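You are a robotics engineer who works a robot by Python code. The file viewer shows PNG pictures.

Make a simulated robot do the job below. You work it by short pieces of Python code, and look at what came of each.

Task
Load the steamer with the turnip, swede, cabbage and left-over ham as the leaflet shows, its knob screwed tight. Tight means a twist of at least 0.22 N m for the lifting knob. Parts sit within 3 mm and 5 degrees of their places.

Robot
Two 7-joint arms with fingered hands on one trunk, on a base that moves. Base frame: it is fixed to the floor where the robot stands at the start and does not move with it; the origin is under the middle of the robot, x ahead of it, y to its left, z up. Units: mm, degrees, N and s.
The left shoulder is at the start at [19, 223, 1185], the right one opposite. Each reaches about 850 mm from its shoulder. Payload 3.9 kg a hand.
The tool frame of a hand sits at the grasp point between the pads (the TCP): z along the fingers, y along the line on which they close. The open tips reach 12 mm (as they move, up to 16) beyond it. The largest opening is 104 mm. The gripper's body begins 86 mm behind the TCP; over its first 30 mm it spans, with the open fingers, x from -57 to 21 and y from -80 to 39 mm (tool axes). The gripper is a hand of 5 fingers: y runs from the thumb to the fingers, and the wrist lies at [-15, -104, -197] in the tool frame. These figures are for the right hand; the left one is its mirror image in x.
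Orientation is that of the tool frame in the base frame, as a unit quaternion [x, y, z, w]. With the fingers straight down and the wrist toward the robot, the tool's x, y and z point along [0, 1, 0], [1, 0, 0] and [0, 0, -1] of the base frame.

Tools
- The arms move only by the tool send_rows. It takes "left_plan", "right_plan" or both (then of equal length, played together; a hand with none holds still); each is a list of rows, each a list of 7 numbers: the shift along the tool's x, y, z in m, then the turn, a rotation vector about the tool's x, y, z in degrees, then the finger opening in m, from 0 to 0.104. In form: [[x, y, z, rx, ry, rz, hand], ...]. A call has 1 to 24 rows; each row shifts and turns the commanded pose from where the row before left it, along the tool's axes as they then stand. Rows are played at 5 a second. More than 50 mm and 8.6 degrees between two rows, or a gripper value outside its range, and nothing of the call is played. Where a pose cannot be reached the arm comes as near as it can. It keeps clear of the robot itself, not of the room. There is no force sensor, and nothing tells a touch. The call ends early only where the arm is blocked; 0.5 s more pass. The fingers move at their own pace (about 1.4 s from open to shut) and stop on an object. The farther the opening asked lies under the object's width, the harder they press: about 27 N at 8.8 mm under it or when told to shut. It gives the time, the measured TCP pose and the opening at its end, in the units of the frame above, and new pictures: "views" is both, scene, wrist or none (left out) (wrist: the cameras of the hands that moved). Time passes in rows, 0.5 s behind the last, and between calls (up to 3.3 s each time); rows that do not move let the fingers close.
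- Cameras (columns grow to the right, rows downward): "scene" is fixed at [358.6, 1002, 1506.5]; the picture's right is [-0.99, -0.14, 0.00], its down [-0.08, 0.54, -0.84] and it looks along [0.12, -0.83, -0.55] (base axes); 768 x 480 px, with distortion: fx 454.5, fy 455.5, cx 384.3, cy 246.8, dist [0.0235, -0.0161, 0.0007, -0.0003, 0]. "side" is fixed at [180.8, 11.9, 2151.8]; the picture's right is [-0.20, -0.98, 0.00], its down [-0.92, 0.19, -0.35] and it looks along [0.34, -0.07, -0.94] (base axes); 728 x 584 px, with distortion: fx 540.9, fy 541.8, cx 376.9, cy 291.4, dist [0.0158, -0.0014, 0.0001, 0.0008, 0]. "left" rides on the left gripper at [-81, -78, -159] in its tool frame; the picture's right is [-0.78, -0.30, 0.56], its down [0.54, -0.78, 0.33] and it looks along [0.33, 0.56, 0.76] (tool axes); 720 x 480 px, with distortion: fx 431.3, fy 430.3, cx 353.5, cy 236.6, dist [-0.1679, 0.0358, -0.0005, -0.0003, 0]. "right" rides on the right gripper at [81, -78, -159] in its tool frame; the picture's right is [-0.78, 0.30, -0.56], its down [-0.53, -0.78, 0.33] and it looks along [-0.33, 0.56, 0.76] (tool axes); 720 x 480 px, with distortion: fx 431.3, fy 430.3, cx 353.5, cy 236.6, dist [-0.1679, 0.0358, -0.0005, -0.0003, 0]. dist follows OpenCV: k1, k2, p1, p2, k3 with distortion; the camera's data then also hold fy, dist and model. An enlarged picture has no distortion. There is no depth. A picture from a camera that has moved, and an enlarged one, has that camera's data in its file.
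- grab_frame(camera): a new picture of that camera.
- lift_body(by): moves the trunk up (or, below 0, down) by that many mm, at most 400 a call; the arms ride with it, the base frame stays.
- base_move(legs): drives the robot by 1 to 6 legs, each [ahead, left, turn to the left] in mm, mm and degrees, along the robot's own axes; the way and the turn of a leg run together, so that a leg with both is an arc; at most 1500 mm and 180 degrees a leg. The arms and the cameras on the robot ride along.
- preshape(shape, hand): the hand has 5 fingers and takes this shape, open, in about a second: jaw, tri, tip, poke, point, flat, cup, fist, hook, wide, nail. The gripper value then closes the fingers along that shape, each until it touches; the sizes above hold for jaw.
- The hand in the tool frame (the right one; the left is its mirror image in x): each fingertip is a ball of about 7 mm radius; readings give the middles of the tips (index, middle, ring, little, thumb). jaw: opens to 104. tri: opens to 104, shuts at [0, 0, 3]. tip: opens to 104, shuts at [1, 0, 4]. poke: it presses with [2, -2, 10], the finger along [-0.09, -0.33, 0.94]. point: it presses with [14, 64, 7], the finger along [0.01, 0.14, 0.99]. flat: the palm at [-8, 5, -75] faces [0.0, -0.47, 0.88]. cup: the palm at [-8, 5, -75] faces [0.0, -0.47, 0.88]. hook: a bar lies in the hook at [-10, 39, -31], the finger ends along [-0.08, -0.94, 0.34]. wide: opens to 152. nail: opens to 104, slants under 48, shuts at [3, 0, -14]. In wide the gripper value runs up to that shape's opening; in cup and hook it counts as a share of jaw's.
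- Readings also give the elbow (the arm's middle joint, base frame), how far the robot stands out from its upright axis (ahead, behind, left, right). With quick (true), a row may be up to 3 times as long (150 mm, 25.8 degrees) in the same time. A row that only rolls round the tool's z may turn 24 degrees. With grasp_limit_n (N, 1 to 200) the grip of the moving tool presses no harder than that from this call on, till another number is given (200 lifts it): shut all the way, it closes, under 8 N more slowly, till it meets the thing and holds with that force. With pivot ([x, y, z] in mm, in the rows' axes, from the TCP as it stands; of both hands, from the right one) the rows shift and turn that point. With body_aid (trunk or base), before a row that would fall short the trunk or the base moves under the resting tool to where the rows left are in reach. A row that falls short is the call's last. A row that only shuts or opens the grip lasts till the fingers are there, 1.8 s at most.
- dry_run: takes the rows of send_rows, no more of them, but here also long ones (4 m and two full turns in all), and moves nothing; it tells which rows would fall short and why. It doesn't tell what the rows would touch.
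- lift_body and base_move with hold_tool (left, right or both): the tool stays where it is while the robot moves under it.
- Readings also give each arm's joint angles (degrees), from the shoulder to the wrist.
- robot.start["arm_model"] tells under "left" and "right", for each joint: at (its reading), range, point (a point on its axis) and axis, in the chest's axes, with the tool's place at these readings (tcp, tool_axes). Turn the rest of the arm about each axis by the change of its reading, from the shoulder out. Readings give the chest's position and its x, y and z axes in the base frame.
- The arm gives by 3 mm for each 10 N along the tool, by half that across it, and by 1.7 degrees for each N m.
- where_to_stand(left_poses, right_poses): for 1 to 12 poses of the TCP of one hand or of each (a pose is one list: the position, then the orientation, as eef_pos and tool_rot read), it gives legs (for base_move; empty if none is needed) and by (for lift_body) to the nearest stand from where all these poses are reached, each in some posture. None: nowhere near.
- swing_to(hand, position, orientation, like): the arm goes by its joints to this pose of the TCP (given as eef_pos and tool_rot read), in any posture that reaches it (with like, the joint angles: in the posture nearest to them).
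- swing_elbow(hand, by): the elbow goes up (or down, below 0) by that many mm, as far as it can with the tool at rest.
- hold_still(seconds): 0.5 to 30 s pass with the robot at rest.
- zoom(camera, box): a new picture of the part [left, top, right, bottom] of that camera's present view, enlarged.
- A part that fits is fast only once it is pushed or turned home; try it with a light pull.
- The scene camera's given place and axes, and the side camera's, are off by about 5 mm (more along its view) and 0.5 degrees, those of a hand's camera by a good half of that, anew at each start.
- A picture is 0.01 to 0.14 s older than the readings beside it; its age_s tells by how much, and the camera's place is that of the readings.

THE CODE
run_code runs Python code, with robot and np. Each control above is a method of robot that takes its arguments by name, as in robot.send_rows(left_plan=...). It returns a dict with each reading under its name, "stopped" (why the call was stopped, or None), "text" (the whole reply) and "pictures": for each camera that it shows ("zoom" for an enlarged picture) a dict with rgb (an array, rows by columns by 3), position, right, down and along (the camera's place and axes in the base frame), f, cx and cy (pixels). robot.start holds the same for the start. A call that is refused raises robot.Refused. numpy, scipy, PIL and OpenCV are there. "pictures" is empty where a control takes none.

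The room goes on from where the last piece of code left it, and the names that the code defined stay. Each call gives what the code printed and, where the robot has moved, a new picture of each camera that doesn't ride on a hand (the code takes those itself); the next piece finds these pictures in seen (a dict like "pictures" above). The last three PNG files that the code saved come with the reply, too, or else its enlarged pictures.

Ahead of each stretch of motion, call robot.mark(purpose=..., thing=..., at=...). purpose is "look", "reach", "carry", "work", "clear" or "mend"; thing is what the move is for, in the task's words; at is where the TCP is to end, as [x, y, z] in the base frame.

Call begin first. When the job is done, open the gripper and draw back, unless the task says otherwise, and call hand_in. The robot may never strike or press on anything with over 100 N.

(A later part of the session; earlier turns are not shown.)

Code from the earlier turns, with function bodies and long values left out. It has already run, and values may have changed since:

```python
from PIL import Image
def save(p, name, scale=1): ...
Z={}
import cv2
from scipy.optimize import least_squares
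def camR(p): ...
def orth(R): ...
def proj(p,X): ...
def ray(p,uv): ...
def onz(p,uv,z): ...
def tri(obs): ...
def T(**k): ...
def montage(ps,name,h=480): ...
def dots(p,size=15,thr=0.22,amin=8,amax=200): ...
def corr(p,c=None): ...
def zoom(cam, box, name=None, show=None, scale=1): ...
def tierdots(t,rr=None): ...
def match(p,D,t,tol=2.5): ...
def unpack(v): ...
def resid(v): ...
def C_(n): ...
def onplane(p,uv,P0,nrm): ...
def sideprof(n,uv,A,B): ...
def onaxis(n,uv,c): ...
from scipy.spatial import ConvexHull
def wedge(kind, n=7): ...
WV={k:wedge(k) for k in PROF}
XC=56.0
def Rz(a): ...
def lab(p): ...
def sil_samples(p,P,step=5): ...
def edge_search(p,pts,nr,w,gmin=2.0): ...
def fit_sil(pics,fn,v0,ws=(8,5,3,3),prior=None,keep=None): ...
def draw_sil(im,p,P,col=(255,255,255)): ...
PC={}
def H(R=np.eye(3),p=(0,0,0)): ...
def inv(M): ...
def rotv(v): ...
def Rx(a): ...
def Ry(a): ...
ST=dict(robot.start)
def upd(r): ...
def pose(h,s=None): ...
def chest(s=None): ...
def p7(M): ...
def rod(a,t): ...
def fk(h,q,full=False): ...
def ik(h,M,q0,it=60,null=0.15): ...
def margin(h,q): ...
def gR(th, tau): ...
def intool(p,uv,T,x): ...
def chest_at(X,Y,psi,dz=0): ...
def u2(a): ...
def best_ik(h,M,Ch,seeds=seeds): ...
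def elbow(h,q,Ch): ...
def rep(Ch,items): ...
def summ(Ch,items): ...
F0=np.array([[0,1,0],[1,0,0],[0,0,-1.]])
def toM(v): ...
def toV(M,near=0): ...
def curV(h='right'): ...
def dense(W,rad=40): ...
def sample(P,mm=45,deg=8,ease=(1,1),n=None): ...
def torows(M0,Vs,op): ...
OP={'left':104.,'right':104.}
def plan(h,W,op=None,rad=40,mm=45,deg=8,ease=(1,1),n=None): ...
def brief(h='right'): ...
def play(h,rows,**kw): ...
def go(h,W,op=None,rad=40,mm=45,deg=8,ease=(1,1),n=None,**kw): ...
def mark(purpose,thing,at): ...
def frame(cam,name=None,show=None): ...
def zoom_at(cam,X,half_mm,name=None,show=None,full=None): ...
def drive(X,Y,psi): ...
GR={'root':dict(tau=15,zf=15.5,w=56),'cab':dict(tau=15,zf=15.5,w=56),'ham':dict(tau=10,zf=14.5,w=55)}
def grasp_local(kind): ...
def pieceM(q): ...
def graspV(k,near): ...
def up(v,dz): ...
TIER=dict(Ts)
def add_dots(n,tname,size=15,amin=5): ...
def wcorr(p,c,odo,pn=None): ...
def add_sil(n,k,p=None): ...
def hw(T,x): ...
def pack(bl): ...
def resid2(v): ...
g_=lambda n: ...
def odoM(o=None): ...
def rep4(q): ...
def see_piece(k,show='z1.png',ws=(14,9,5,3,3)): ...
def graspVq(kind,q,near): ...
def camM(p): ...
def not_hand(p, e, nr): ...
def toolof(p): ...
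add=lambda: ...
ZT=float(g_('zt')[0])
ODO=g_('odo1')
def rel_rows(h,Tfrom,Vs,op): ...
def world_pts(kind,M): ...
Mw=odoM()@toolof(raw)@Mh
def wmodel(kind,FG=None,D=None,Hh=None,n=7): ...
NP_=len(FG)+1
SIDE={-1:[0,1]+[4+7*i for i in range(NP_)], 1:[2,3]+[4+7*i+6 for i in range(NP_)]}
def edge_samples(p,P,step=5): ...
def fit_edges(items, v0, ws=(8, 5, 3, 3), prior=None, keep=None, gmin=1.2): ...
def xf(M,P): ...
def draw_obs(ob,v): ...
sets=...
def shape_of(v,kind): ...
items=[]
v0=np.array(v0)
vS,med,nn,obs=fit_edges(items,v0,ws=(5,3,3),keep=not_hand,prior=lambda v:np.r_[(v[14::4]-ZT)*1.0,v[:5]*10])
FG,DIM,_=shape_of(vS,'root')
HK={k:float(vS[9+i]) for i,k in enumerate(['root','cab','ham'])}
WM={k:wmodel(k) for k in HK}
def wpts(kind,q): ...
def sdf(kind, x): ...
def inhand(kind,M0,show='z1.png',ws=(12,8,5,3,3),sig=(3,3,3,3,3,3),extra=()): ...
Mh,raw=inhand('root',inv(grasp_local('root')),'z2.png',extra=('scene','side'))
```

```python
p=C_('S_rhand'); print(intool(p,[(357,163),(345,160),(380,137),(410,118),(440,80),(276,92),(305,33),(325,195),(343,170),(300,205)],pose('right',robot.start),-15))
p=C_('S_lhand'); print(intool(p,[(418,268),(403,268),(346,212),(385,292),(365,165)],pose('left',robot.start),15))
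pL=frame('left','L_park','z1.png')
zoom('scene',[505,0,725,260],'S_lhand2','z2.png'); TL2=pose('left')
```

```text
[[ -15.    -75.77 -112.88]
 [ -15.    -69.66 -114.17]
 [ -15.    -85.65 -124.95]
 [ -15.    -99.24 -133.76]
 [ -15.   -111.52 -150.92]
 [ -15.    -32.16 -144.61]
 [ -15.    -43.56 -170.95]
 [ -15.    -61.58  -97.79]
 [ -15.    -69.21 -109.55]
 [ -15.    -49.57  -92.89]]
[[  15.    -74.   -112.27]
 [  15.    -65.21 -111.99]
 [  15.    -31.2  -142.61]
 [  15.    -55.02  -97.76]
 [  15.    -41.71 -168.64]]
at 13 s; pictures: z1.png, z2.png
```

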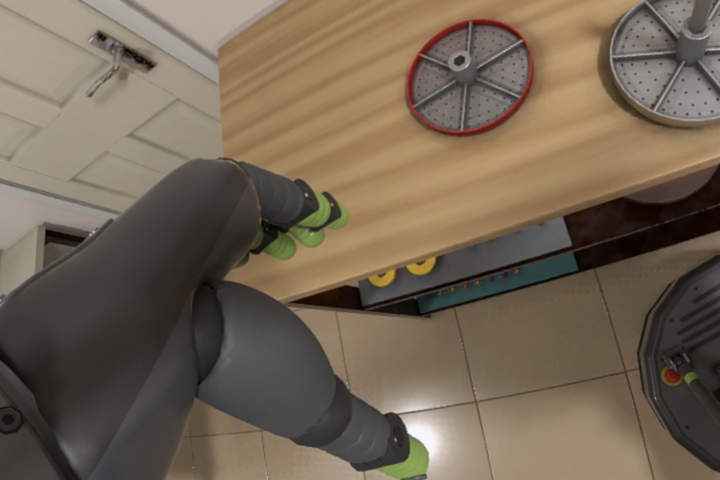

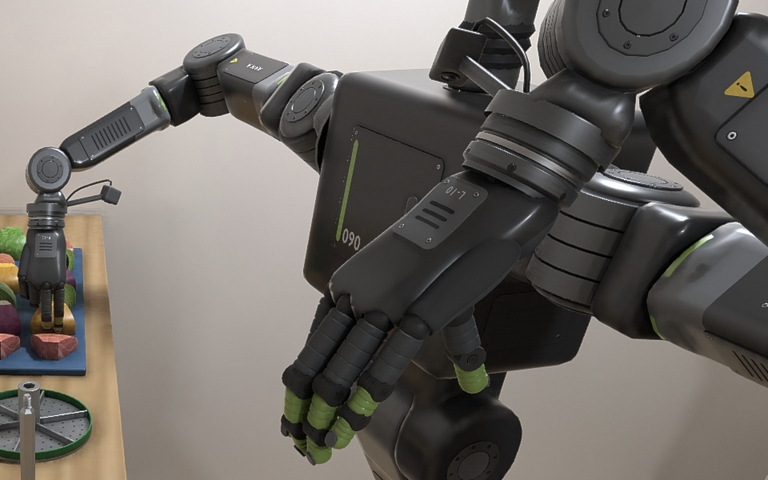

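```python
def placeM(t,a,dr=0,dz=0,tilt=0):
    return H(Rz(a),t[:3])@H(np.eye(3),[83+dr,0,dz])@H(Ry(tilt))@H(np.eye(3),[XC-83,0,0])
def placeV(t,a,Mh,near,**k): return toV(placeM(t,a,**k)@inv(Mh),near)
def sector(t,i): return t[3]+30+60*i
tb=rep4(TIER['base']); a=sector(tb,5)-360
hv=placeV(tb,a,Mh,a,dr=8,dz=40,tilt=6); fin=placeV(tb,a,Mh,a,dr=0,dz=4,tilt=6); print(hv,fin)
c=curV(); w1=up(c,105); w2=np.r_[hv[0]+12,110,c[2]+105,hv[3:]]; w3=up(hv,45)+[6,0,0,0,0,0]
mark('carry','swede wedge',fin)
rows,Vs=plan('right',[w1,w2,w3,hv],op=44,rad=[45,60,35],ease=(2,2)); print(len(rows),robot.dry_run(right_plan=rows[:24])['text'])
go('right',[w1,w2,w3,hv],op=44,rad=[45,60,35],ease=(2,2))
frame('right',None,'z1.png')
Mh,raw=inhand('root',Mh,'z2.png')
zoom_at('scene',[510,240,985],110,None,'z3.png');
```

```text
[547.33 225.4  966.78 -13.62  20.4    0.49] [539.59 227.39 930.78 -13.62  20.4    0.49]
21 every row is in reach
right fingertips at the last pose, as now bent (base frame): [[574.0, 225.0, 949.0], [570.0, 209.0, 949.0], [552.0, 197.0, 1024.0], [551.0, 185.0, 1030.0], [513.0, 232.0, 973.0]]
t=18.8 right V [543.5 225.6 963.  -13.6  20.4   0.4] open 43.2 q [69, 12, -73, 79, 51, -99, 95] elbow [461.0, -85.0, 1154.0] stopped None
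in hand shift [  1.43  -3.52  -8.81 -12.58  20.31  -3.36] 1.05 49 tips r,y,z [[70.2, 7.3, 35.8], [72.2, -11.0, 31.8], [13.0, -6.3, 28.2]] dist [ 4.3  1.9 16.1]
at 19 s; pictures: scene, side, z1.png, z2.png, z3.png
```

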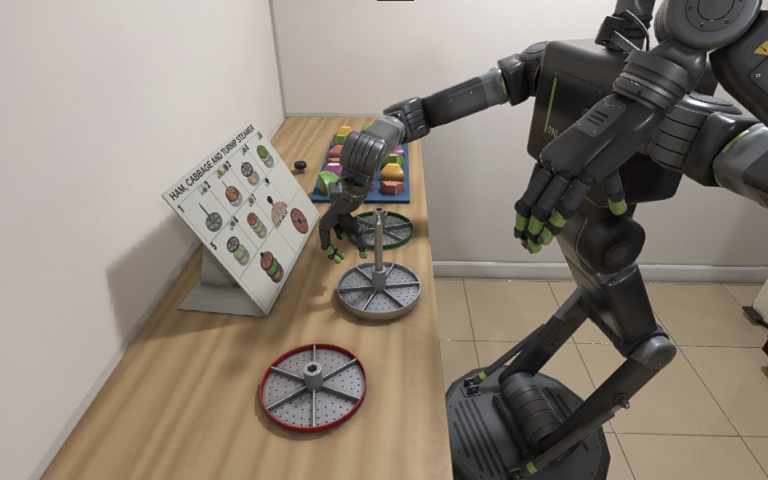

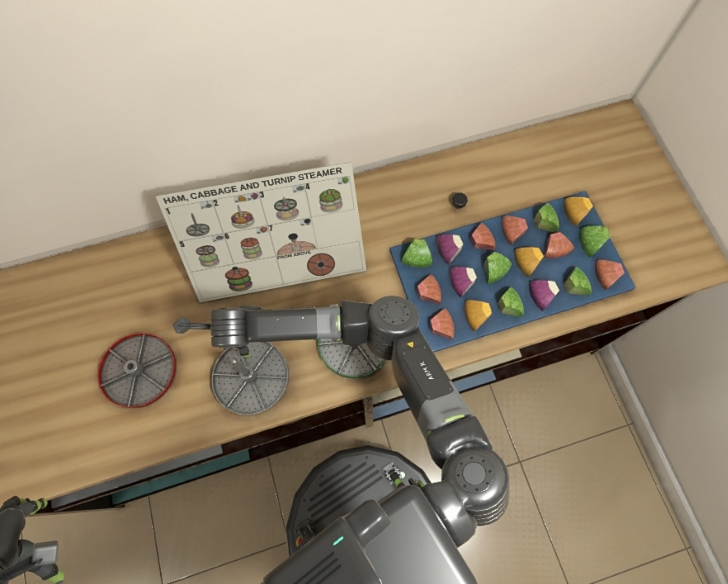

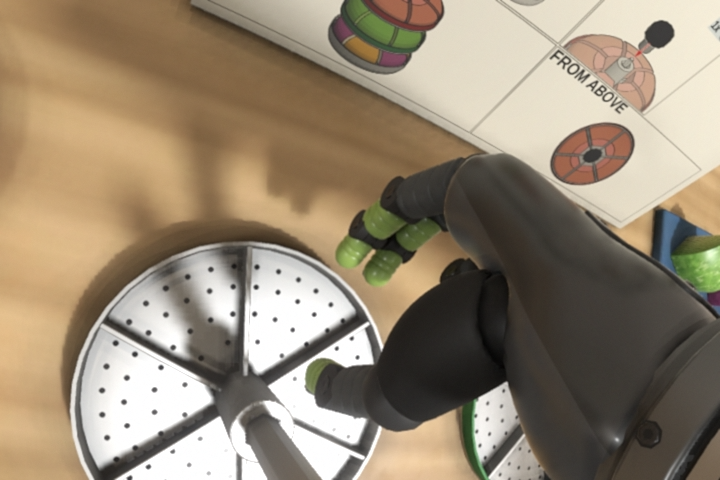

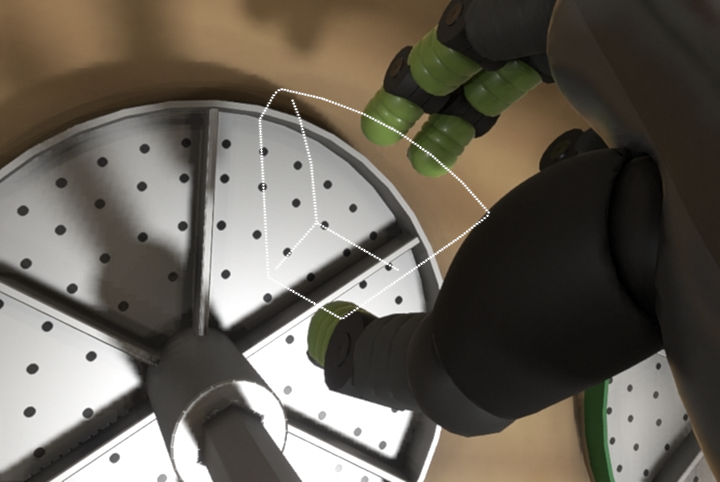

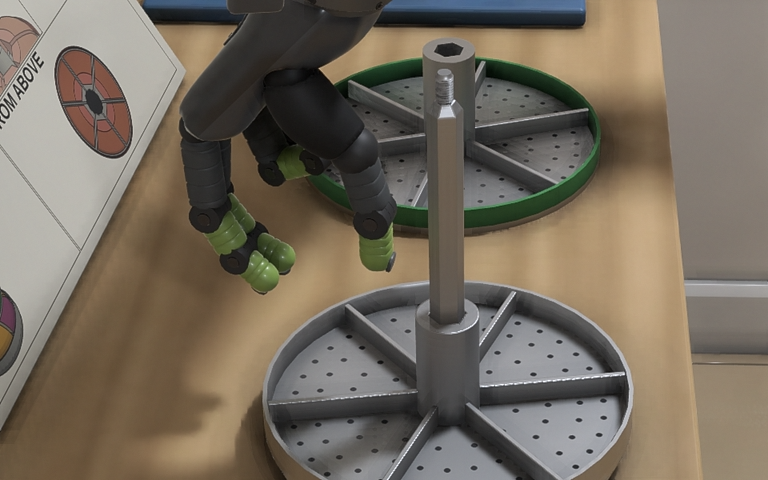

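```python
def see_side(k,cam='side',show=None,q0=None,ws=(14,9,5,3,3)):
    d=PC[k]; q0=d['q'] if q0 is None else q0; p=corr(zoom_at(cam,q0[:3]+[0,0,20],70))
    v,med,nn,obs=fit_edges([(p,lambda v:wpts(d['kind'],[v[0],v[1],ZT,v[2]]))],q0[[0,1,3]],ws=ws,keep=not_hand)
    q=np.array([v[0],v[1],ZT,v[2]])
    if show: Image.fromarray(draw_obs(obs[0],v)).save(show)
    return q,med,nn
print(PC['A2']['q']); print(see_side('A2',show='z1.png')); print(see_side('A2','scene',show='z2.png'))
print(ST['right_fingertips'])
zoom_at('right',[480,245,896],95,'R_base1'); zoom_at('scene',[545,225,975],60,'S_hand43','z3.png'); T43=toolof(Z['R_base1']); FT43=np.array(ST['right_fingertips'])
```

```text
[ 523.84 -306.93  895.86   93.3 ]
(array([ 523.24, -310.41,  895.52,   92.08]), np.float64(0.2033719037384606), 132)
(array([ 523.22, -310.32,  895.52,   91.96]), np.float64(0.28097217988438417), 127)
[[9.1, 29.0, 3.7], [-9.7, 29.0, 3.8], [-25.0, -7.0, -55.0], [-36.1, -8.0, -62.2], [0.5, -29.6, 2.7]]
at 19 s; pictures: z1.png, z2.png, z3.png
```

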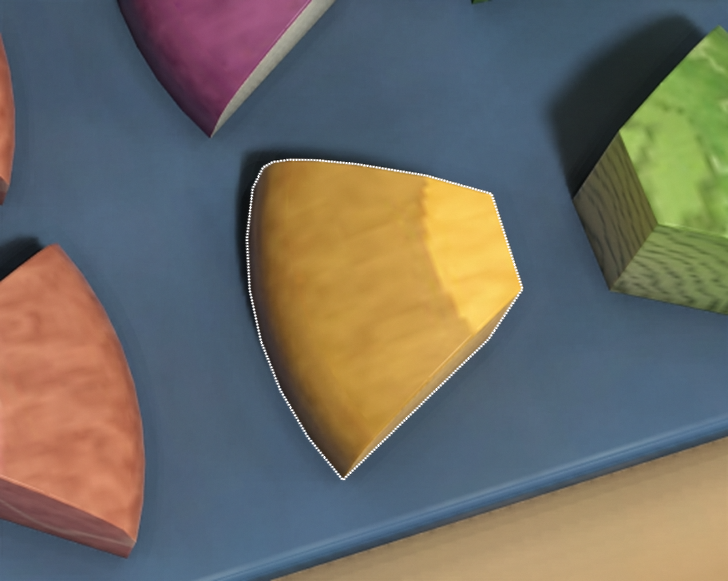

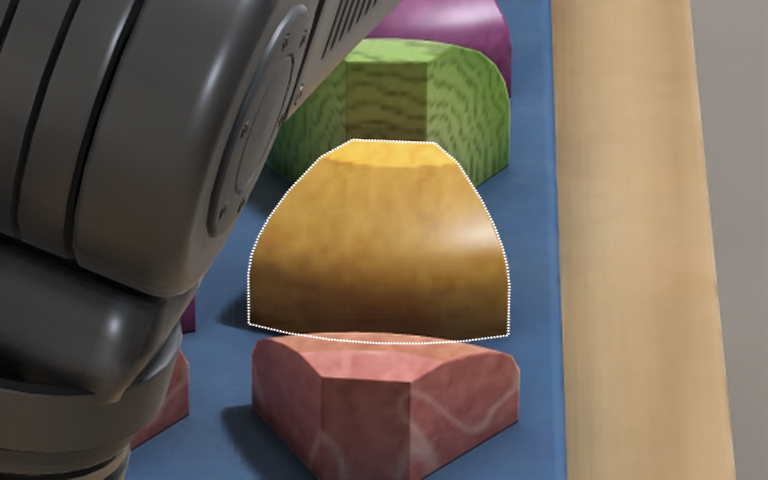

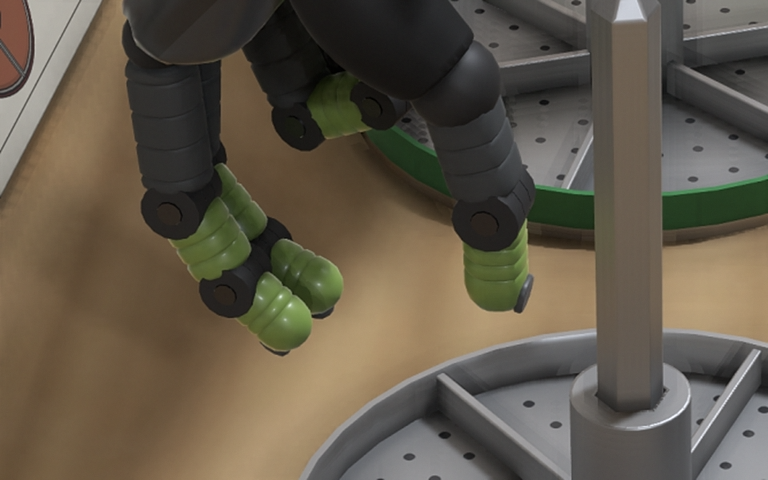

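```python
PC['A2']['q']=see_side('A2')[0]
def fit_tier(p,t0,sizes=(15,),tol=(4,1.5,1.2),zsig=None,amin=5,thr=0.22):
    Dd=np.concatenate([dots(p,size=s_,thr=thr,amin=amin,amax=500) for s_ in sizes]); t=np.array(t0,float)
    for w in tol:
        d,j=match(p,Dd,t,w)
        if len(j)<6: print('few dots',len(j)); return np.array(t0,float),len(j),99
        s=least_squares(lambda t:np.r_[(proj(p,tierdots(t)[j])-d).ravel(),(t-t0)*[.05,.05,.05 if zsig is None else 1/zsig,.05]],t,loss='soft_l1',f_scale=.5); t=s.x
    return t,len(j),round(float(np.std(s.fun[:-4])),2)
print(tb, fit_tier(C_('R_base1'),tb,sizes=(17,)))
p=C_('S_hand43'); Tw=odoM()@T43
print('thumb',intool(p,[(492,285),(464,280),(533,287),(524,313),(483,224),(453,220),(466,135),(455,70)],Tw,0.5).round(1))
print('IP face',intool(p,[(483,224)],Tw,8).round(1),intool(p,[(223,295),(168,213)],Tw,16).round(1))
print('index',intool(p,[(281,320)],Tw,9).round(1), proj(p,xf(Tw,FT43)).round())
p=C_('R_base1'); save(Z['R_base1'],'z1.png')
# rim height from the scene camera: near wall top and bottom
p=C_('S_base'); tt=TIER['base']
im=p['rgb'].copy()
for r_,z_,col in [(85.5,12,(255,0,0)),(88,12,(0,255,0)),(85.5,0,(0,0,255))]:
    a_=np.radians(np.arange(0,360,3)); 
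    for x in proj(p,np.c_[tt[0]+r_*np.cos(a_),tt[1]+r_*np.sin(a_),np.full(len(a_),tt[2]+z_)]): cv2.circle(im,(int(x[0]*16),int(x[1]*16)),8,col,-1,cv2.LINE_AA,4)
Image.fromarray(im[220:480,200:560]).resize((1080,780),Image.LANCZOS).save('z2.png')
```

```text
[482.05 242.14 895.94  15.61] (array([482.77, 243.19, 895.22,  15.67]), 72, 0.33)
thumb [[  0.5 -30.1   2. ]
 [  0.5 -22.9  -0.2]
 [  0.5 -41.2   3.8]
 [  0.5 -35.9  10.7]
 [  0.5 -34.5 -15. ]
 [  0.5 -26.7 -17. ]
 [  0.5 -39.6 -39.3]
 [  0.5 -43.6 -56.6]]
IP face [[  8.  -39.7 -18.8]] [[ 16.   35.8 -11.9]
 [ 16.   41.3 -36.4]]
index [[ 9.  27.7  0.7]] [[281. 331.]
 [315. 292.]
 [376.  44.]
 [388.  -3.]
 [491. 288.]]
at 19 s; pictures: z1.png, z2.png
```

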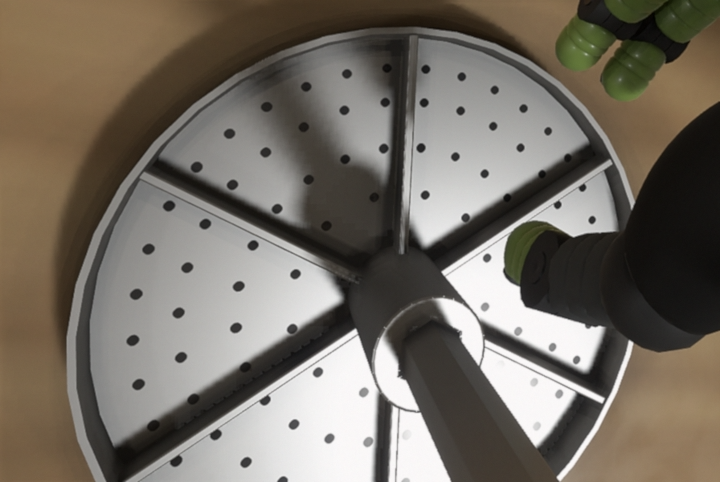

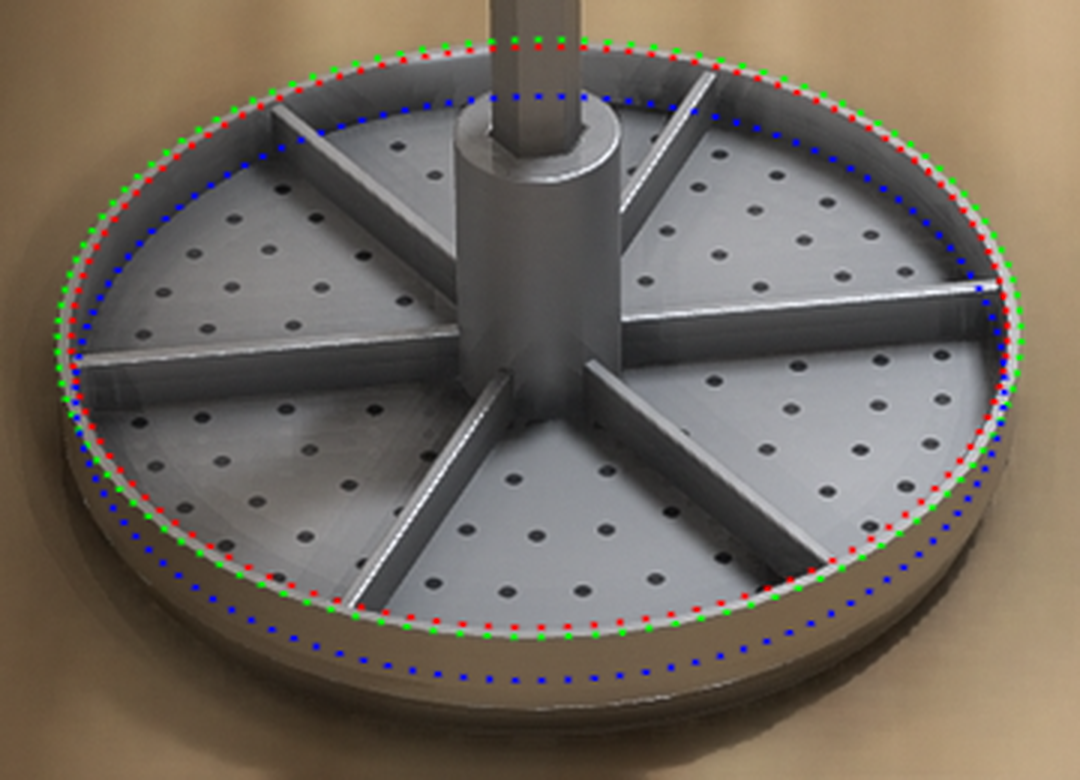

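```python
H70=dict(thumb=[(0.3,-43.6,2.5,7.5),(2,-48.9,-19,8.7),(3,-44.7,-54.6,11),(3,-32,-85,15.5)],nail=[(0,-51,1,1.3),(0,-49.5,7,1.3)],
 index=[(8,41.2,2.8,7.3),(8,44.9,-12,7.3),(8,44.9,-38.6,7.8),(8,31,-81.5,9)],middle=[(-8.3,42.8,3.8,7.3),(-8,53.2,-10.5,7.3),(-8,58.7,-40,7.8),(-8,36,-85,9)],
 ring=[(-25,-7,-55,7),(-25,-1.6,-40.4,7),(-25,25.9,-37.4,7.8),(-25,25,-80,9)],little=[(-36,-8,-62,7),(-39,-3,-48,7),(-42,14,-47,7.8),(-45,14,-85,9)],
 wrist=[(-12,-40,-108,24),(-15,-62,-141,29),(-15,-76,-160,34),(-15,-104,-197,45)],palm=[(0,25,-88,12),(0,-35,-112,18)],palm2=[(-40,18,-92,12),(-30,-40,-115,18)],cam=[(10,-80,-165,10),(81,-80,-168,12)],cam2=[(84,-83,-166,24),(84,-83,-166,24)])
H43=dict(H70,thumb=[(0.5,-30,2.4,7.5),(2,-39.7,-18.5,8.7),(3,-42,-55,11),(3,-32,-85,15.5)],nail=[(0,-38,2.5,1.3),(0,-35.3,8,1.3)],
 index=[(9,28.8,3,7.3),(9,35.8,-11.5,7.3),(9,41.3,-36.4,7.8),(8,31,-81.5,9)],middle=[(-9.7,29,3.2,7.3),(-9,41,-10,7.3),(-9,51,-38,7.8),(-8,36,-85,9)])
def hand_sph(op,parts=None):
    t=(op-43.2)/(70.6-43.2); out=[]; nm=[]
    for k in parts or H70:
        A=np.array(H43[k],float)*(1-t)+np.array(H70[k],float)*t
        for a,b in zip(A[:-1],A[1:]):
            n=max(2,int(np.linalg.norm((b-a)[:3])/4)+1); out+=list(np.linspace(a,b,n)); nm+=[k]*n
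    return np.array(out),nm
EQ={k:ConvexHull(WM[k]).equations for k in WM}
def clear_pieces(T,op,keys,poses=None):
    S,nm=hand_sph(op); P=xf(T,S[:,:3]); res={}
    for k in keys:
        d=PC[k]; X=xf(inv(pieceM(d['q'])),P); E=EQ[d['kind']]; c=(X@E[:,:3].T+E[:,3]).max(1)-S[:,3]; i=c.argmin()
        if c[i]<12: res[k]=(round(float(c[i]),1),nm[i])
    res['floor']=round(float((P[:,2]-S[:,3]).min()-ZT),1)
    return res
def grasp_local(kind):
    g=GR[kind]; R=F0@Rx(g['tau']); f=np.array([0,g['w']/2+7.6,4.7])
    return H(R,np.array([87.0-XC,0,g['zf']])-R@f)
GR={'root':dict(tau=5,zf=10.5,w=49),'cab':dict(tau=5,zf=10.5,w=49),'ham':dict(tau=5,zf=10.5,w=49)}
left=list(PC)
for k in ['A2','B2','C2','A4','B4','C6']:
    T=pieceM(PC[k]['q'])@grasp_local('root'); print(k,clear_pieces(T,64,left))
g=graspVq('root',rep4(PC['A2']['q']),90); mark('mend','swede wedge',g)
c=curV(); w1=up(c,65)+[8,0,0,0,0,0]; w2=np.r_[c[0]+12,110,1035,c[3:]]; w3=up(g,110); 
go('right',[w1,w2,w3,up(g,62)],op=64,rad=[35,60,45],ease=(1,2))
def see_piece(k,show='z1.png',ws=(14,9,5,3,3),q0=None):
    d=PC[k]; q0=rep4(d['q']) if q0 is None else q0; raw=zoom_at('right',q0[:3]+[0,0,20],62); p=corr(raw)
    v,med,nn,obs=fit_edges([(p,lambda v:wpts(d['kind'],v))],q0,ws=ws,keep=not_hand,prior=lambda v:[(v[2]-q0[2])*4])
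    print(k,'seen',v.round(2),'diff',(v-q0).round(2),round(med,2),nn)
    if show: Image.fromarray(draw_obs(obs[0],v)).save(show)
    return v,raw
qA,raw=see_piece('A2'); print(toV(toolof(raw),90))
```

```text
A2 {'A1': (9.5, 'middle'), 'A2': (3.6, 'index'), 'A3': (3.7, 'thumb'), 'floor': 3.6}
B2 {'B1': (6.3, 'middle'), 'B2': (3.6, 'index'), 'B3': (6.5, 'thumb'), 'floor': 3.9}
C2 {'C1': (-6.1, 'middle'), 'C2': (3.6, 'index'), 'C3': (6.3, 'thumb'), 'floor': 3.9}
A4 {'A3': (4.3, 'middle'), 'A4': (3.6, 'index'), 'A5': (6.5, 'thumb'), 'floor': 3.9}
B4 {'B3': (-8.3, 'middle'), 'B4': (3.6, 'index'), 'B5': (-2.8, 'thumb'), 'floor': 3.9}
C6 {'C5': (4.6, 'middle'), 'C6': (3.6, 'index'), 'floor': 3.9}
t=23.9 right V [ 525.9 -314.8  977.    92.3    4.9   -0.1] open 63.0 q [55, 97, -75, 92, 128, -66, -90] elbow [264.0, -460.0, 1287.0] stopped None
A2 seen [ 528.08 -313.35  895.52  108.89] diff [ 3.68 -0.74 -0.   16.83] 0.56 25
[ 526.36 -315.22  975.91   92.17    5.     -0.09]
at 24 s; pictures: scene, side, z1.png
```

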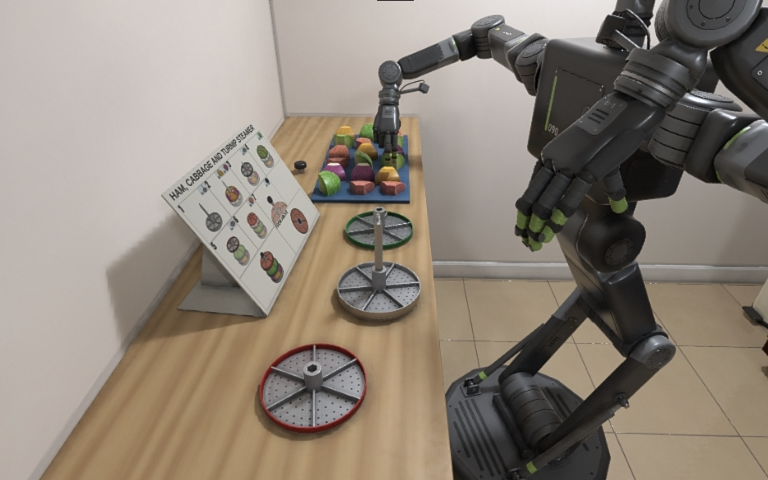

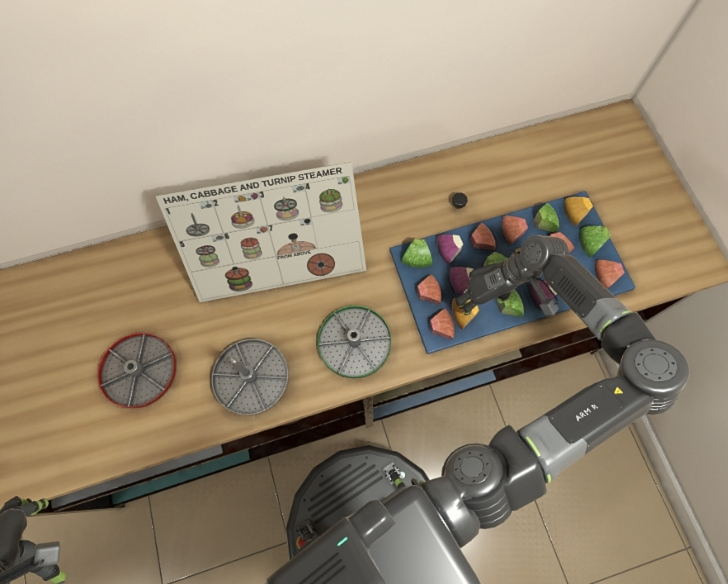

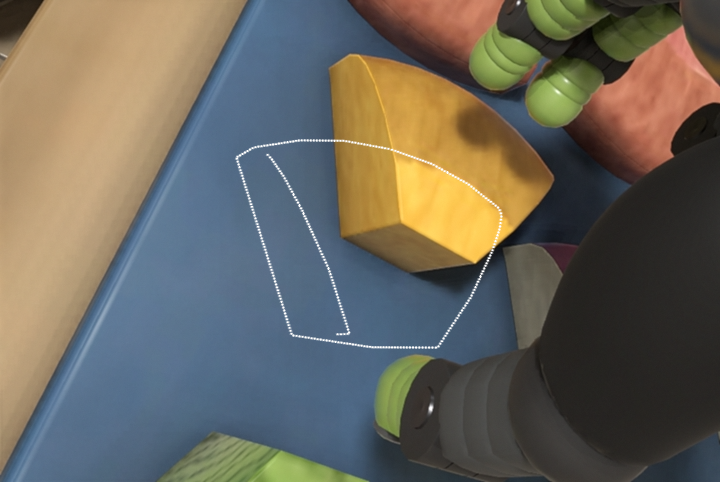

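```python
Vs=sample(dense([c,w1,w2,w3,up(g,62)],[35,60,45]),45,8,(1,2)); print(Vs.round(0))
zoom('side',[385,225,545,360],'D_t3','z1.png'); zoom('scene',[330,140,420,205],'S_t3','z2.png'); frame('right',None,'z3.png')
for k in ['A1','B1','C1','C2','B2','A3']:
    q_,med,nn=see_side(k,ws=(6,4,3)); print(k,(q_-PC[k]['q']).round(1),round(med,2),nn)
```

```text
[[ 546.  226.  985.  -14.   20.    0.]
 [ 551.  211. 1024.  -14.   20.    0.]
 [ 553.  168. 1031.  -14.   20.    0.]
 [ 554.  124. 1033.  -11.   20.    0.]
 [ 553.   80. 1034.   -5.   19.    0.]
 [ 551.   45. 1033.    3.   18.    0.]
 [ 548.   14. 1032.   10.   17.    0.]
 [ 546.  -18. 1032.   18.   16.    0.]
 [ 544.  -49. 1031.   26.   15.    0.]
 [ 542.  -80. 1030.   34.   13.    0.]
 [ 539. -111. 1029.   42.   12.    0.]
 [ 537. -142. 1028.   49.   11.    0.]
 [ 535. -174. 1027.   57.   10.    0.]
 [ 532. -205. 1026.   65.    9.    0.]
 [ 530. -236. 1026.   73.    8.    0.]
 [ 528. -267. 1025.   81.    7.    0.]
 [ 525. -299. 1015.   88.    6.    0.]
 [ 524. -312.  990.   92.    5.    0.]
 [ 524. -313.  975.   92.    5.    0.]]
A1 [-0.4 -1.3 -0.3 -0.2] 0.21 184
B1 [-0.2 -1.2 -0.3 -0.1] 0.17 187
C1 [-0.5 -1.  -0.3  0.1] 0.12 203
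C2 [-0.2 -0.7 -0.3  0.3] 0.19 178
B2 [-0.2 -0.8 -0.3  0.2] 0.05 33
A3 [-0.5 -0.9 -0.3  0. ] 0.45 177
at 24 s; pictures: z1.png, z2.png, z3.png
```

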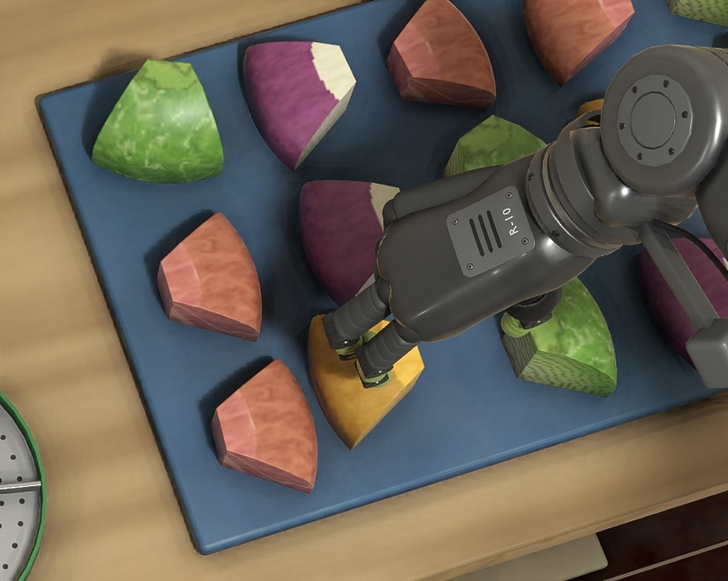

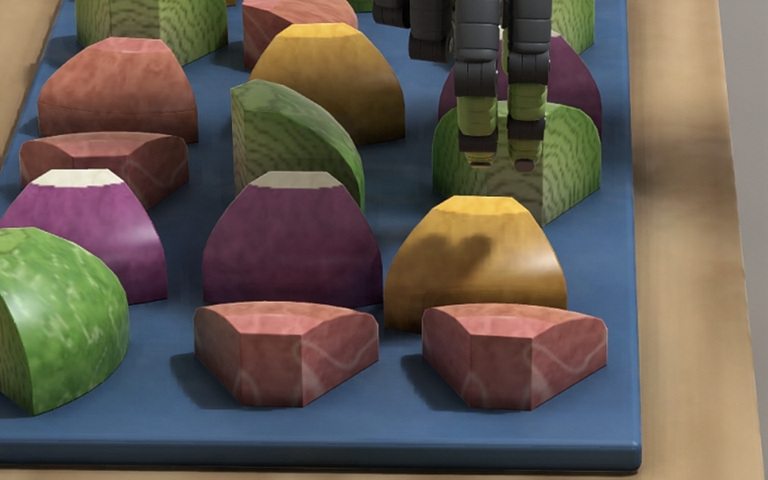

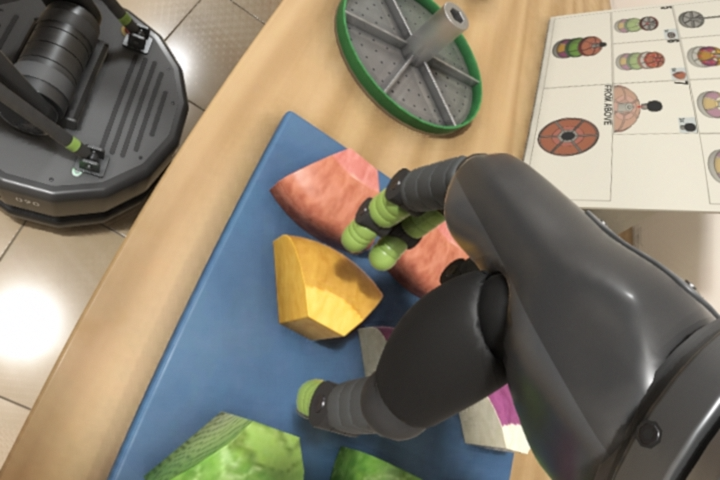

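```python
def refit_all(keys):
    for k in keys:
        q_,med,nn=see_side(k,ws=(8,5,3,3))
        if nn>80 and med<0.6: 
            if np.abs(q_-PC[k]['q']).max()>2.5: print('moved',k,(q_-PC[k]['q']).round(1),nn,round(med,2))
            PC[k]['q']=q_
        else: print('unseen',k,nn,round(med,2))
def coarse(kind,p,q0,rng=45,step=5,angs=(0,),keep=None):
    # grid search on the edge strength along the model's edges
    L=cv2.GaussianBlur(lab(p),(0,0),4); gx=cv2.Sobel(L,cv2.CV_32F,1,0); gy=cv2.Sobel(L,cv2.CV_32F,0,1); best=[]
    for da in angs:
        P0=wpts(kind,q0+[0,0,0,da]); S=edge_samples(p,P0,12); a=S[:,0].astype(int); b=S[:,1].astype(int); t=S[:,2:3]; nr=S[:,3:]; X=P0[a]*(1-t)+P0[b]*t
        for dx in np.arange(-rng,rng+1,step):
            for dy in np.arange(-rng,rng+1,step):
                uv=proj(p,X+[dx,dy,0]).round().astype(int); ok=(uv[:,0]>=0)&(uv[:,1]>=0)&(uv[:,0]<L.shape[1])&(uv[:,1]<L.shape[0]); u,v=uv[ok].T
                sc=np.sqrt(np.linalg.norm(gx[v,u]*nr[ok,:1]+gy[v,u]*nr[ok,1:],axis=1)).sum()/len(X); best.append((sc,dx,dy,da))
    sc,dx,dy,da=max(best); return q0+[dx,dy,0,da]
q0=coarse('root',corr(raw),rep4(PC['A2']['q']),rng=40,step=2.5,angs=(-8,0,8)); print(q0)
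qA,raw=see_piece('A2',q0=q0)
def true4(q): return np.r_[hw(odoM(),q[:3]),q[3]+ODO[2]]
PC['A2']['q']=true4(qA); print(PC['A2']['q'],see_side('A2','scene'))
refit_all([k for k in left if k!='A2'])
for op in (64,60):
  for yaw in (0,-8,-14):
    for tau,zf in ((5,10.5),(0,10.5)):
        GR['root'].update(tau=tau,zf=zf); T=pieceM(PC['A2']['q'])@H(np.eye(3),[-27,0,0])@H(Rz(yaw))@H(np.eye(3),[27,0,0])@grasp_local('root'); print(op,yaw,tau,clear_pieces(T,op,left))
GR['root'].update(tau=5,zf=10.5)
```

```text
[ 534.41 -285.11  895.52   92.06]
A2 seen [ 534.9  -284.86  895.67   93.91] diff [0.49 0.25 0.15 1.85] 0.37 171
[ 533.71 -282.65  895.67   93.94] (array([ 534.56, -282.26,  895.52,   93.8 ]), np.float64(0.19663108005363553), 92)
unseen A4 21 0.27
Traceback (most recent call last):
  File "code47", line 4, in refit_all
    q_,med,nn=see_side(k,ws=(8,5,3,3))
              ~~~~~~~~^^^^^^^^^^^^^^^^
  File "code43", line 4, in see_side
    v,med,nn,obs=fit_edges([(p,lambda v:wpts(d['kind'],[v[0],v[1],ZT,v[2]]))],q0[[0,1,3]],ws=ws,keep=not_hand)
                 ~~~~~~~~~^^^^^^^^^^^^^^^^^^^^^^^^^^^^^^^^^^^^^^^^^^^^^^^^^^^^^^^^^^^^^^^^^^^^^^^^^^^^^^^^^^^^
  File "code39", line 49, in fit_edges
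    s=least_squares(rs,v,loss='cauchy',f_scale=max(.8,w/4),max_nfev=30); v=s.x
  File "code39", line 48, in rs
    return np.concatenate(r)
           ~~~~~~~~~~~~~~^^^
ValueError: need at least one array to concatenate
at 24 s; pictures: z1.png
```

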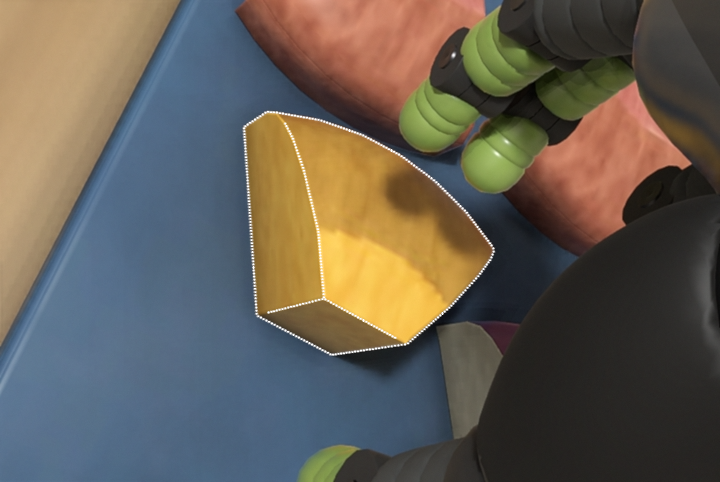

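```python
def refit_all(keys,quiet=False):
    for k in keys:
        try: q_,med,nn=see_side(k,ws=(8,5,3,3))
        except ValueError: nn,med=0,9
        if nn>80 and med<0.6: 
            if np.abs(q_-PC[k]['q']).max()>2.5: print('moved',k,(q_-PC[k]['q']).round(1),nn,round(med,2))
            PC[k]['q']=q_
        elif not quiet: print('unseen',k,nn,round(med,2))
refit_all([k for k in left if k!='A2'])
PC['A2']['q']=np.array([534.2,-282.4,ZT,93.9])
for op in (64,58):
  for yaw in (0,-8,-14):
    for tau,zf in ((5,10.5),(0,10.5)):
        GR['root'].update(tau=tau,zf=zf); T=pieceM(PC['A2']['q'])@H(np.eye(3),[-27,0,0])@H(Rz(yaw))@H(np.eye(3),[27,0,0])@grasp_local('root'); print(op,yaw,tau,clear_pieces(T,op,left))
GR['root'].update(tau=5,zf=10.5)
for dz in (10,14,18,22):
  for dr in (0,-4,-8):
    T=pieceM(PC['A2']['q'])@H(np.eye(3),[dr,0,dz])@grasp_local('root'); print(dz,dr,clear_pieces(T,63,left))
T=pieceM(PC['B2']['q'])@grasp_local('root'); print('B2',clear_pieces(T,63,left))
```

```text
unseen A4 19 0.29
unseen A5 0 9
unseen B2 32 0.08
unseen B3 53 0.24
unseen B4 14 0.52
64 0 5 {'A1': (-11.1, 'middle'), 'A2': (3.6, 'index'), 'floor': 3.6}
64 0 0 {'A1': (-9.8, 'middle'), 'A2': (3.4, 'index'), 'floor': 4.2}
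64 -8 5 {'A1': (-8.9, 'index'), 'A2': (3.5, 'index'), 'B1': (6.7, 'middle'), 'floor': 3.6}
64 -8 0 {'A1': (-8.1, 'index'), 'A2': (3.4, 'index'), 'B1': (6.4, 'middle'), 'floor': 4.2}
64 -14 5 {'A1': (-7.3, 'index'), 'A2': (3.5, 'middle'), 'B1': (2.9, 'middle'), 'floor': 3.6}
64 -14 0 {'A1': (-6.6, 'index'), 'A2': (3.5, 'middle'), 'B1': (4.7, 'middle'), 'floor': 4.2}
58 0 5 {'A1': (-8.7, 'middle'), 'A2': (0.9, 'index'), 'floor': 4.0}
58 0 0 {'A1': (-7.8, 'middle'), 'A2': (0.7, 'index'), 'floor': 4.4}
58 -8 5 {'A1': (-6.8, 'index'), 'A2': (0.8, 'index'), 'B1': (6.7, 'middle'), 'floor': 4.0}
58 -8 0 {'A1': (-6.1, 'index'), 'A2': (0.7, 'index'), 'B1': (7.7, 'middle'), 'floor': 4.4}
58 -14 5 {'A1': (-5.3, 'index'), 'A2': (0.5, 'middle'), 'B1': (5.4, 'middle'), 'floor': 4.0}
58 -14 0 {'A1': (-4.6, 'index'), 'A2': (0.4, 'middle'), 'B1': (7.1, 'middle'), 'floor': 4.4}
10 0 {'A1': (-4.6, 'index'), 'A2': (4.4, 'index'), 'floor': 13.7}
10 -4 {'A1': (-1.5, 'index'), 'A2': (0.6, 'index'), 'floor': 13.7}
10 -8 {'A1': (1.5, 'middle'), 'A2': (-3.2, 'index'), 'floor': 13.7}
14 0 {'A1': (-1.6, 'index'), 'A2': (5.5, 'index'), 'floor': 17.7}
14 -4 {'A1': (1.1, 'index'), 'A2': (2.0, 'index'), 'floor': 17.7}
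14 -8 {'A1': (3.8, 'index'), 'A2': (-1.2, 'index'), 'floor': 17.7}
18 0 {'A1': (1.6, 'index'), 'A2': (6.0, 'thumb'), 'floor': 21.7}
18 -4 {'A1': (4.1, 'index'), 'A2': (4.3, 'index'), 'floor': 21.7}
18 -8 {'A1': (6.7, 'index'), 'A2': (1.1, 'index'), 'floor': 21.7}
22 0 {'A1': (5.0, 'middle'), 'A2': (6.0, 'thumb'), 'floor': 25.7}
22 -4 {'A1': (7.1, 'index'), 'A2': (6.7, 'index'), 'floor': 25.7}
22 -8 {'A1': (9.7, 'index'), 'A2': (3.8, 'index'), 'floor': 25.7}
B2 {'B1': (5.8, 'middle'), 'B2': (3.1, 'index'), 'B3': (6.8, 'thumb'), 'floor': 4.0}
at 24 s; pictures: 208_zoom.png, 210_zoom.png, 212_zoom.png
```

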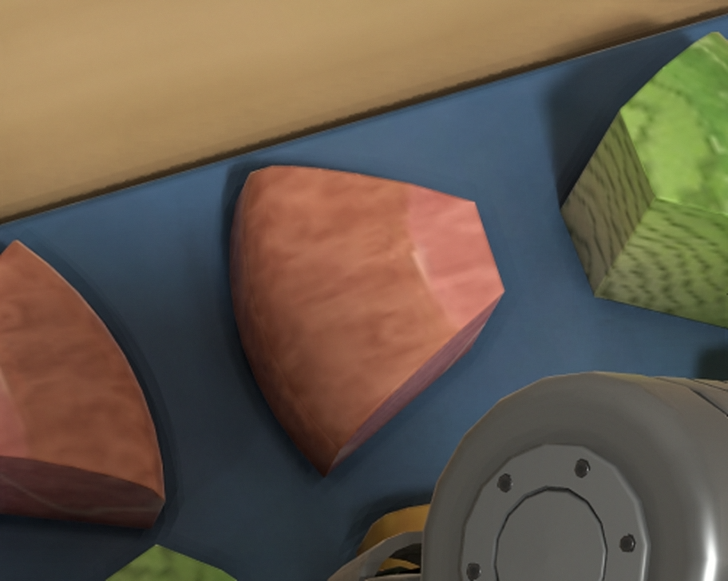

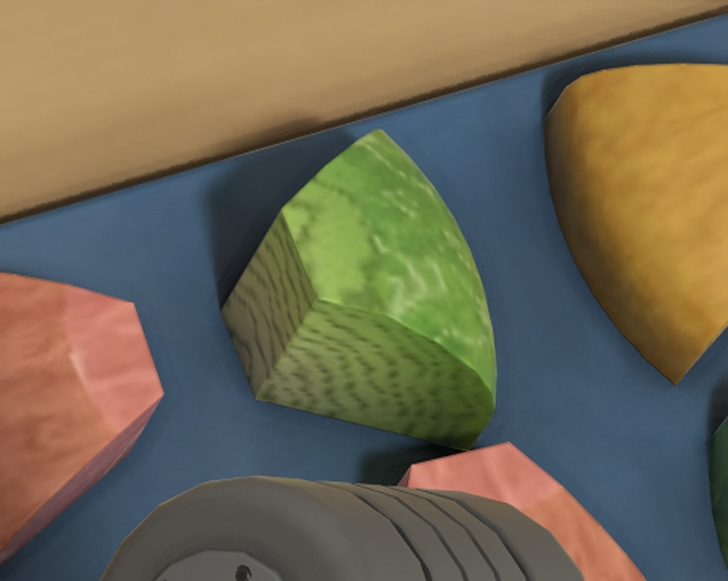

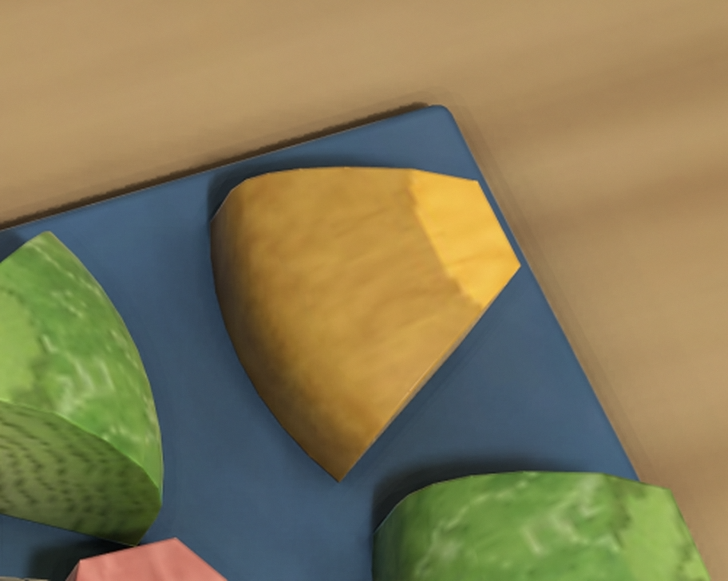

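```python
def go_from(h,T0,W,op=None,rad=10,mm=45,deg=8,ease=(1,1),n=None,extra=(),**kw):
    # T0: the tool's pose that belongs to the picture just measured in
    v0=toV(T0,curV(h)[3]); Vs=sample(dense([v0]+list(W),rad),mm,deg,ease,n)
    rows=torows(T0,Vs,OP[h] if op is None else op)+list(extra); r=play(h,rows,**kw); brief(h); return r
def gV(kind,q,dr=0,dl=0,dz=0,near=None): return toV(pieceM(q)@H(np.eye(3),[dr,dl,dz])@grasp_local(kind),q[3] if near is None else near)
T0=toolof(raw)
mark('mend','swede wedge',gV('root',qA,-15,5,0))
Vs=list(sample(dense([toV(T0,90),gV('root',qA,-2,0,45),gV('root',qA,-3,0,16)],10),25,8,(0,2)))
Vs+=[gV('root',qA,-3-19*t,5*t,16) for t in (.25,.5,.75,1)]+[gV('root',qA,-18,5,15)]
r=play('right',torows(T0,Vs,63)); brief()
q0=qA.copy(); q0[:3]=hw(pieceM(qA),[-15,4,0]); raw=zoom_at('right',q0[:3]+[0,0,20],62); q0=coarse('root',corr(raw),q0,rng=8,step=1.5,angs=(-8,-4,0,4,8))
qA,raw=see_piece('A2',q0=q0); PC['A2']['q']=true4(qA)
print(clear_pieces(pieceM(PC['A2']['q'])@grasp_local('root'),63,left)); print(toV(toolof(raw),90),gV('root',qA))
```

```text
t=26.1 right V [ 530.  -303.1  930.    94.     4.8   -0.2] open 63.7 q [51, 92, -77, 89, 128, -61, -94] elbow [284.0, -450.0, 1267.0] stopped None
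A2 seen [ 534.66 -293.89  896.45   94.97] diff [ 0.23 -0.79  0.78 -2.95] 0.33 160
{'A1': (-4.1, 'middle'), 'A2': (3.1, 'index'), 'floor': 4.6}
[ 531.96 -302.79  930.23   94.01    4.82   -0.17] [ 534.71 -294.45  914.43   94.97    5.      0.  ]
at 26 s; pictures: scene, side, z1.png
```

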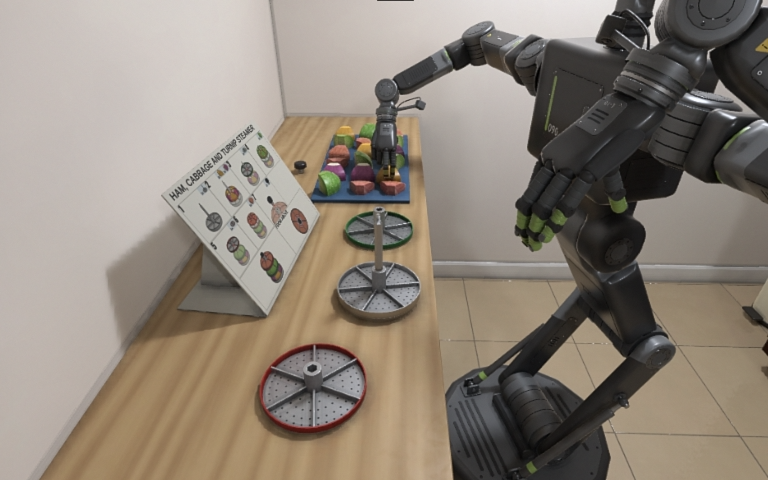

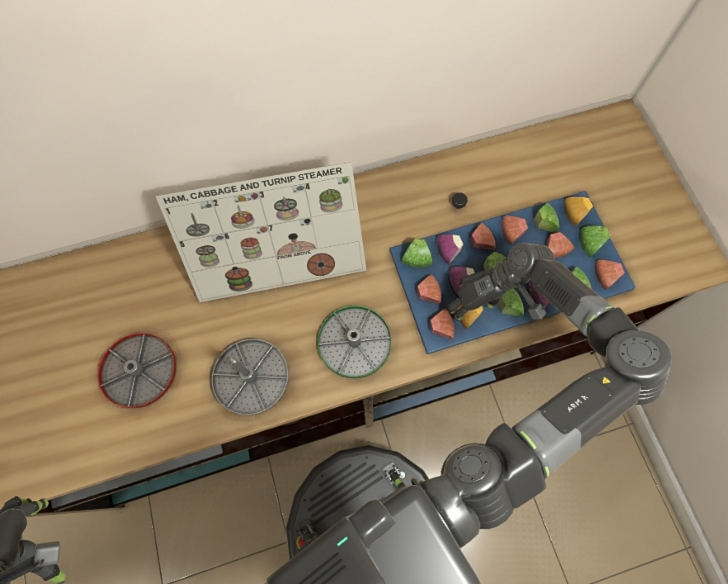

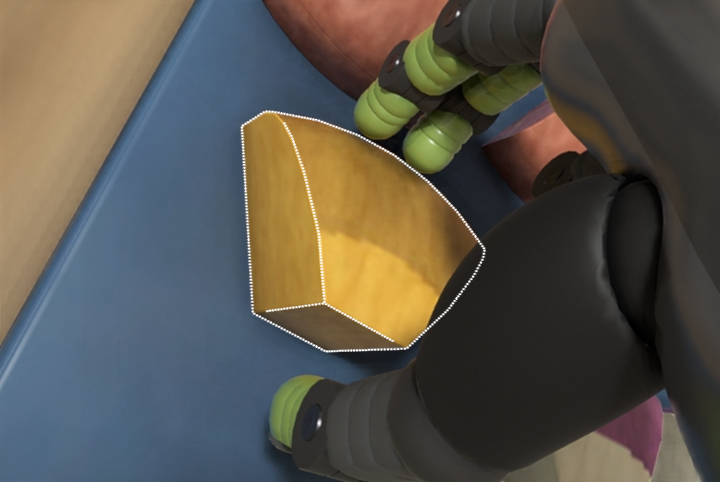

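```python
T0=toolof(raw)
Vs=[gV('root',qA,-13,1.5,15.5),gV('root',qA,-17.5,1,15.5),gV('root',qA,-17.5,1,15.5),gV('root',qA,-9,0.5,13),gV('root',qA,-8,0,6),gV('root',qA,-8,0,0)]
r=play('right',torows(T0,Vs,63)); brief()
q0=qA.copy(); q0[:3]=hw(pieceM(qA),[-8,0,0]); q0[2]=ZT+.5
qA,raw=see_piece('A2',q0=q0); PC['A2']['q']=true4(qA)
T0=toolof(raw); print(clear_pieces(odoM()@T0,63,left)); print(toV(T0,90),gV('root',qA))
```

```text
t=27.7 right V [ 535.8 -301.8  912.5   94.8    5.    -0. ] open 64.3 q [50, 90, -78, 86, 128, -60, -96] elbow [298.0, -447.0, 1258.0] stopped None
A2 seen [ 535.62 -301.21  896.4    92.75] diff [ 0.27  0.64  0.38 -2.22] 0.22 157
{'A1': (0.9, 'middle'), 'A2': (2.6, 'index'), 'floor': 4.0}
[ 535.05 -302.14  913.84   94.71    4.99    0.04] [ 535.65 -301.78  914.38   92.75    5.      0.  ]
at 28 s; pictures: scene, side, z1.png
```

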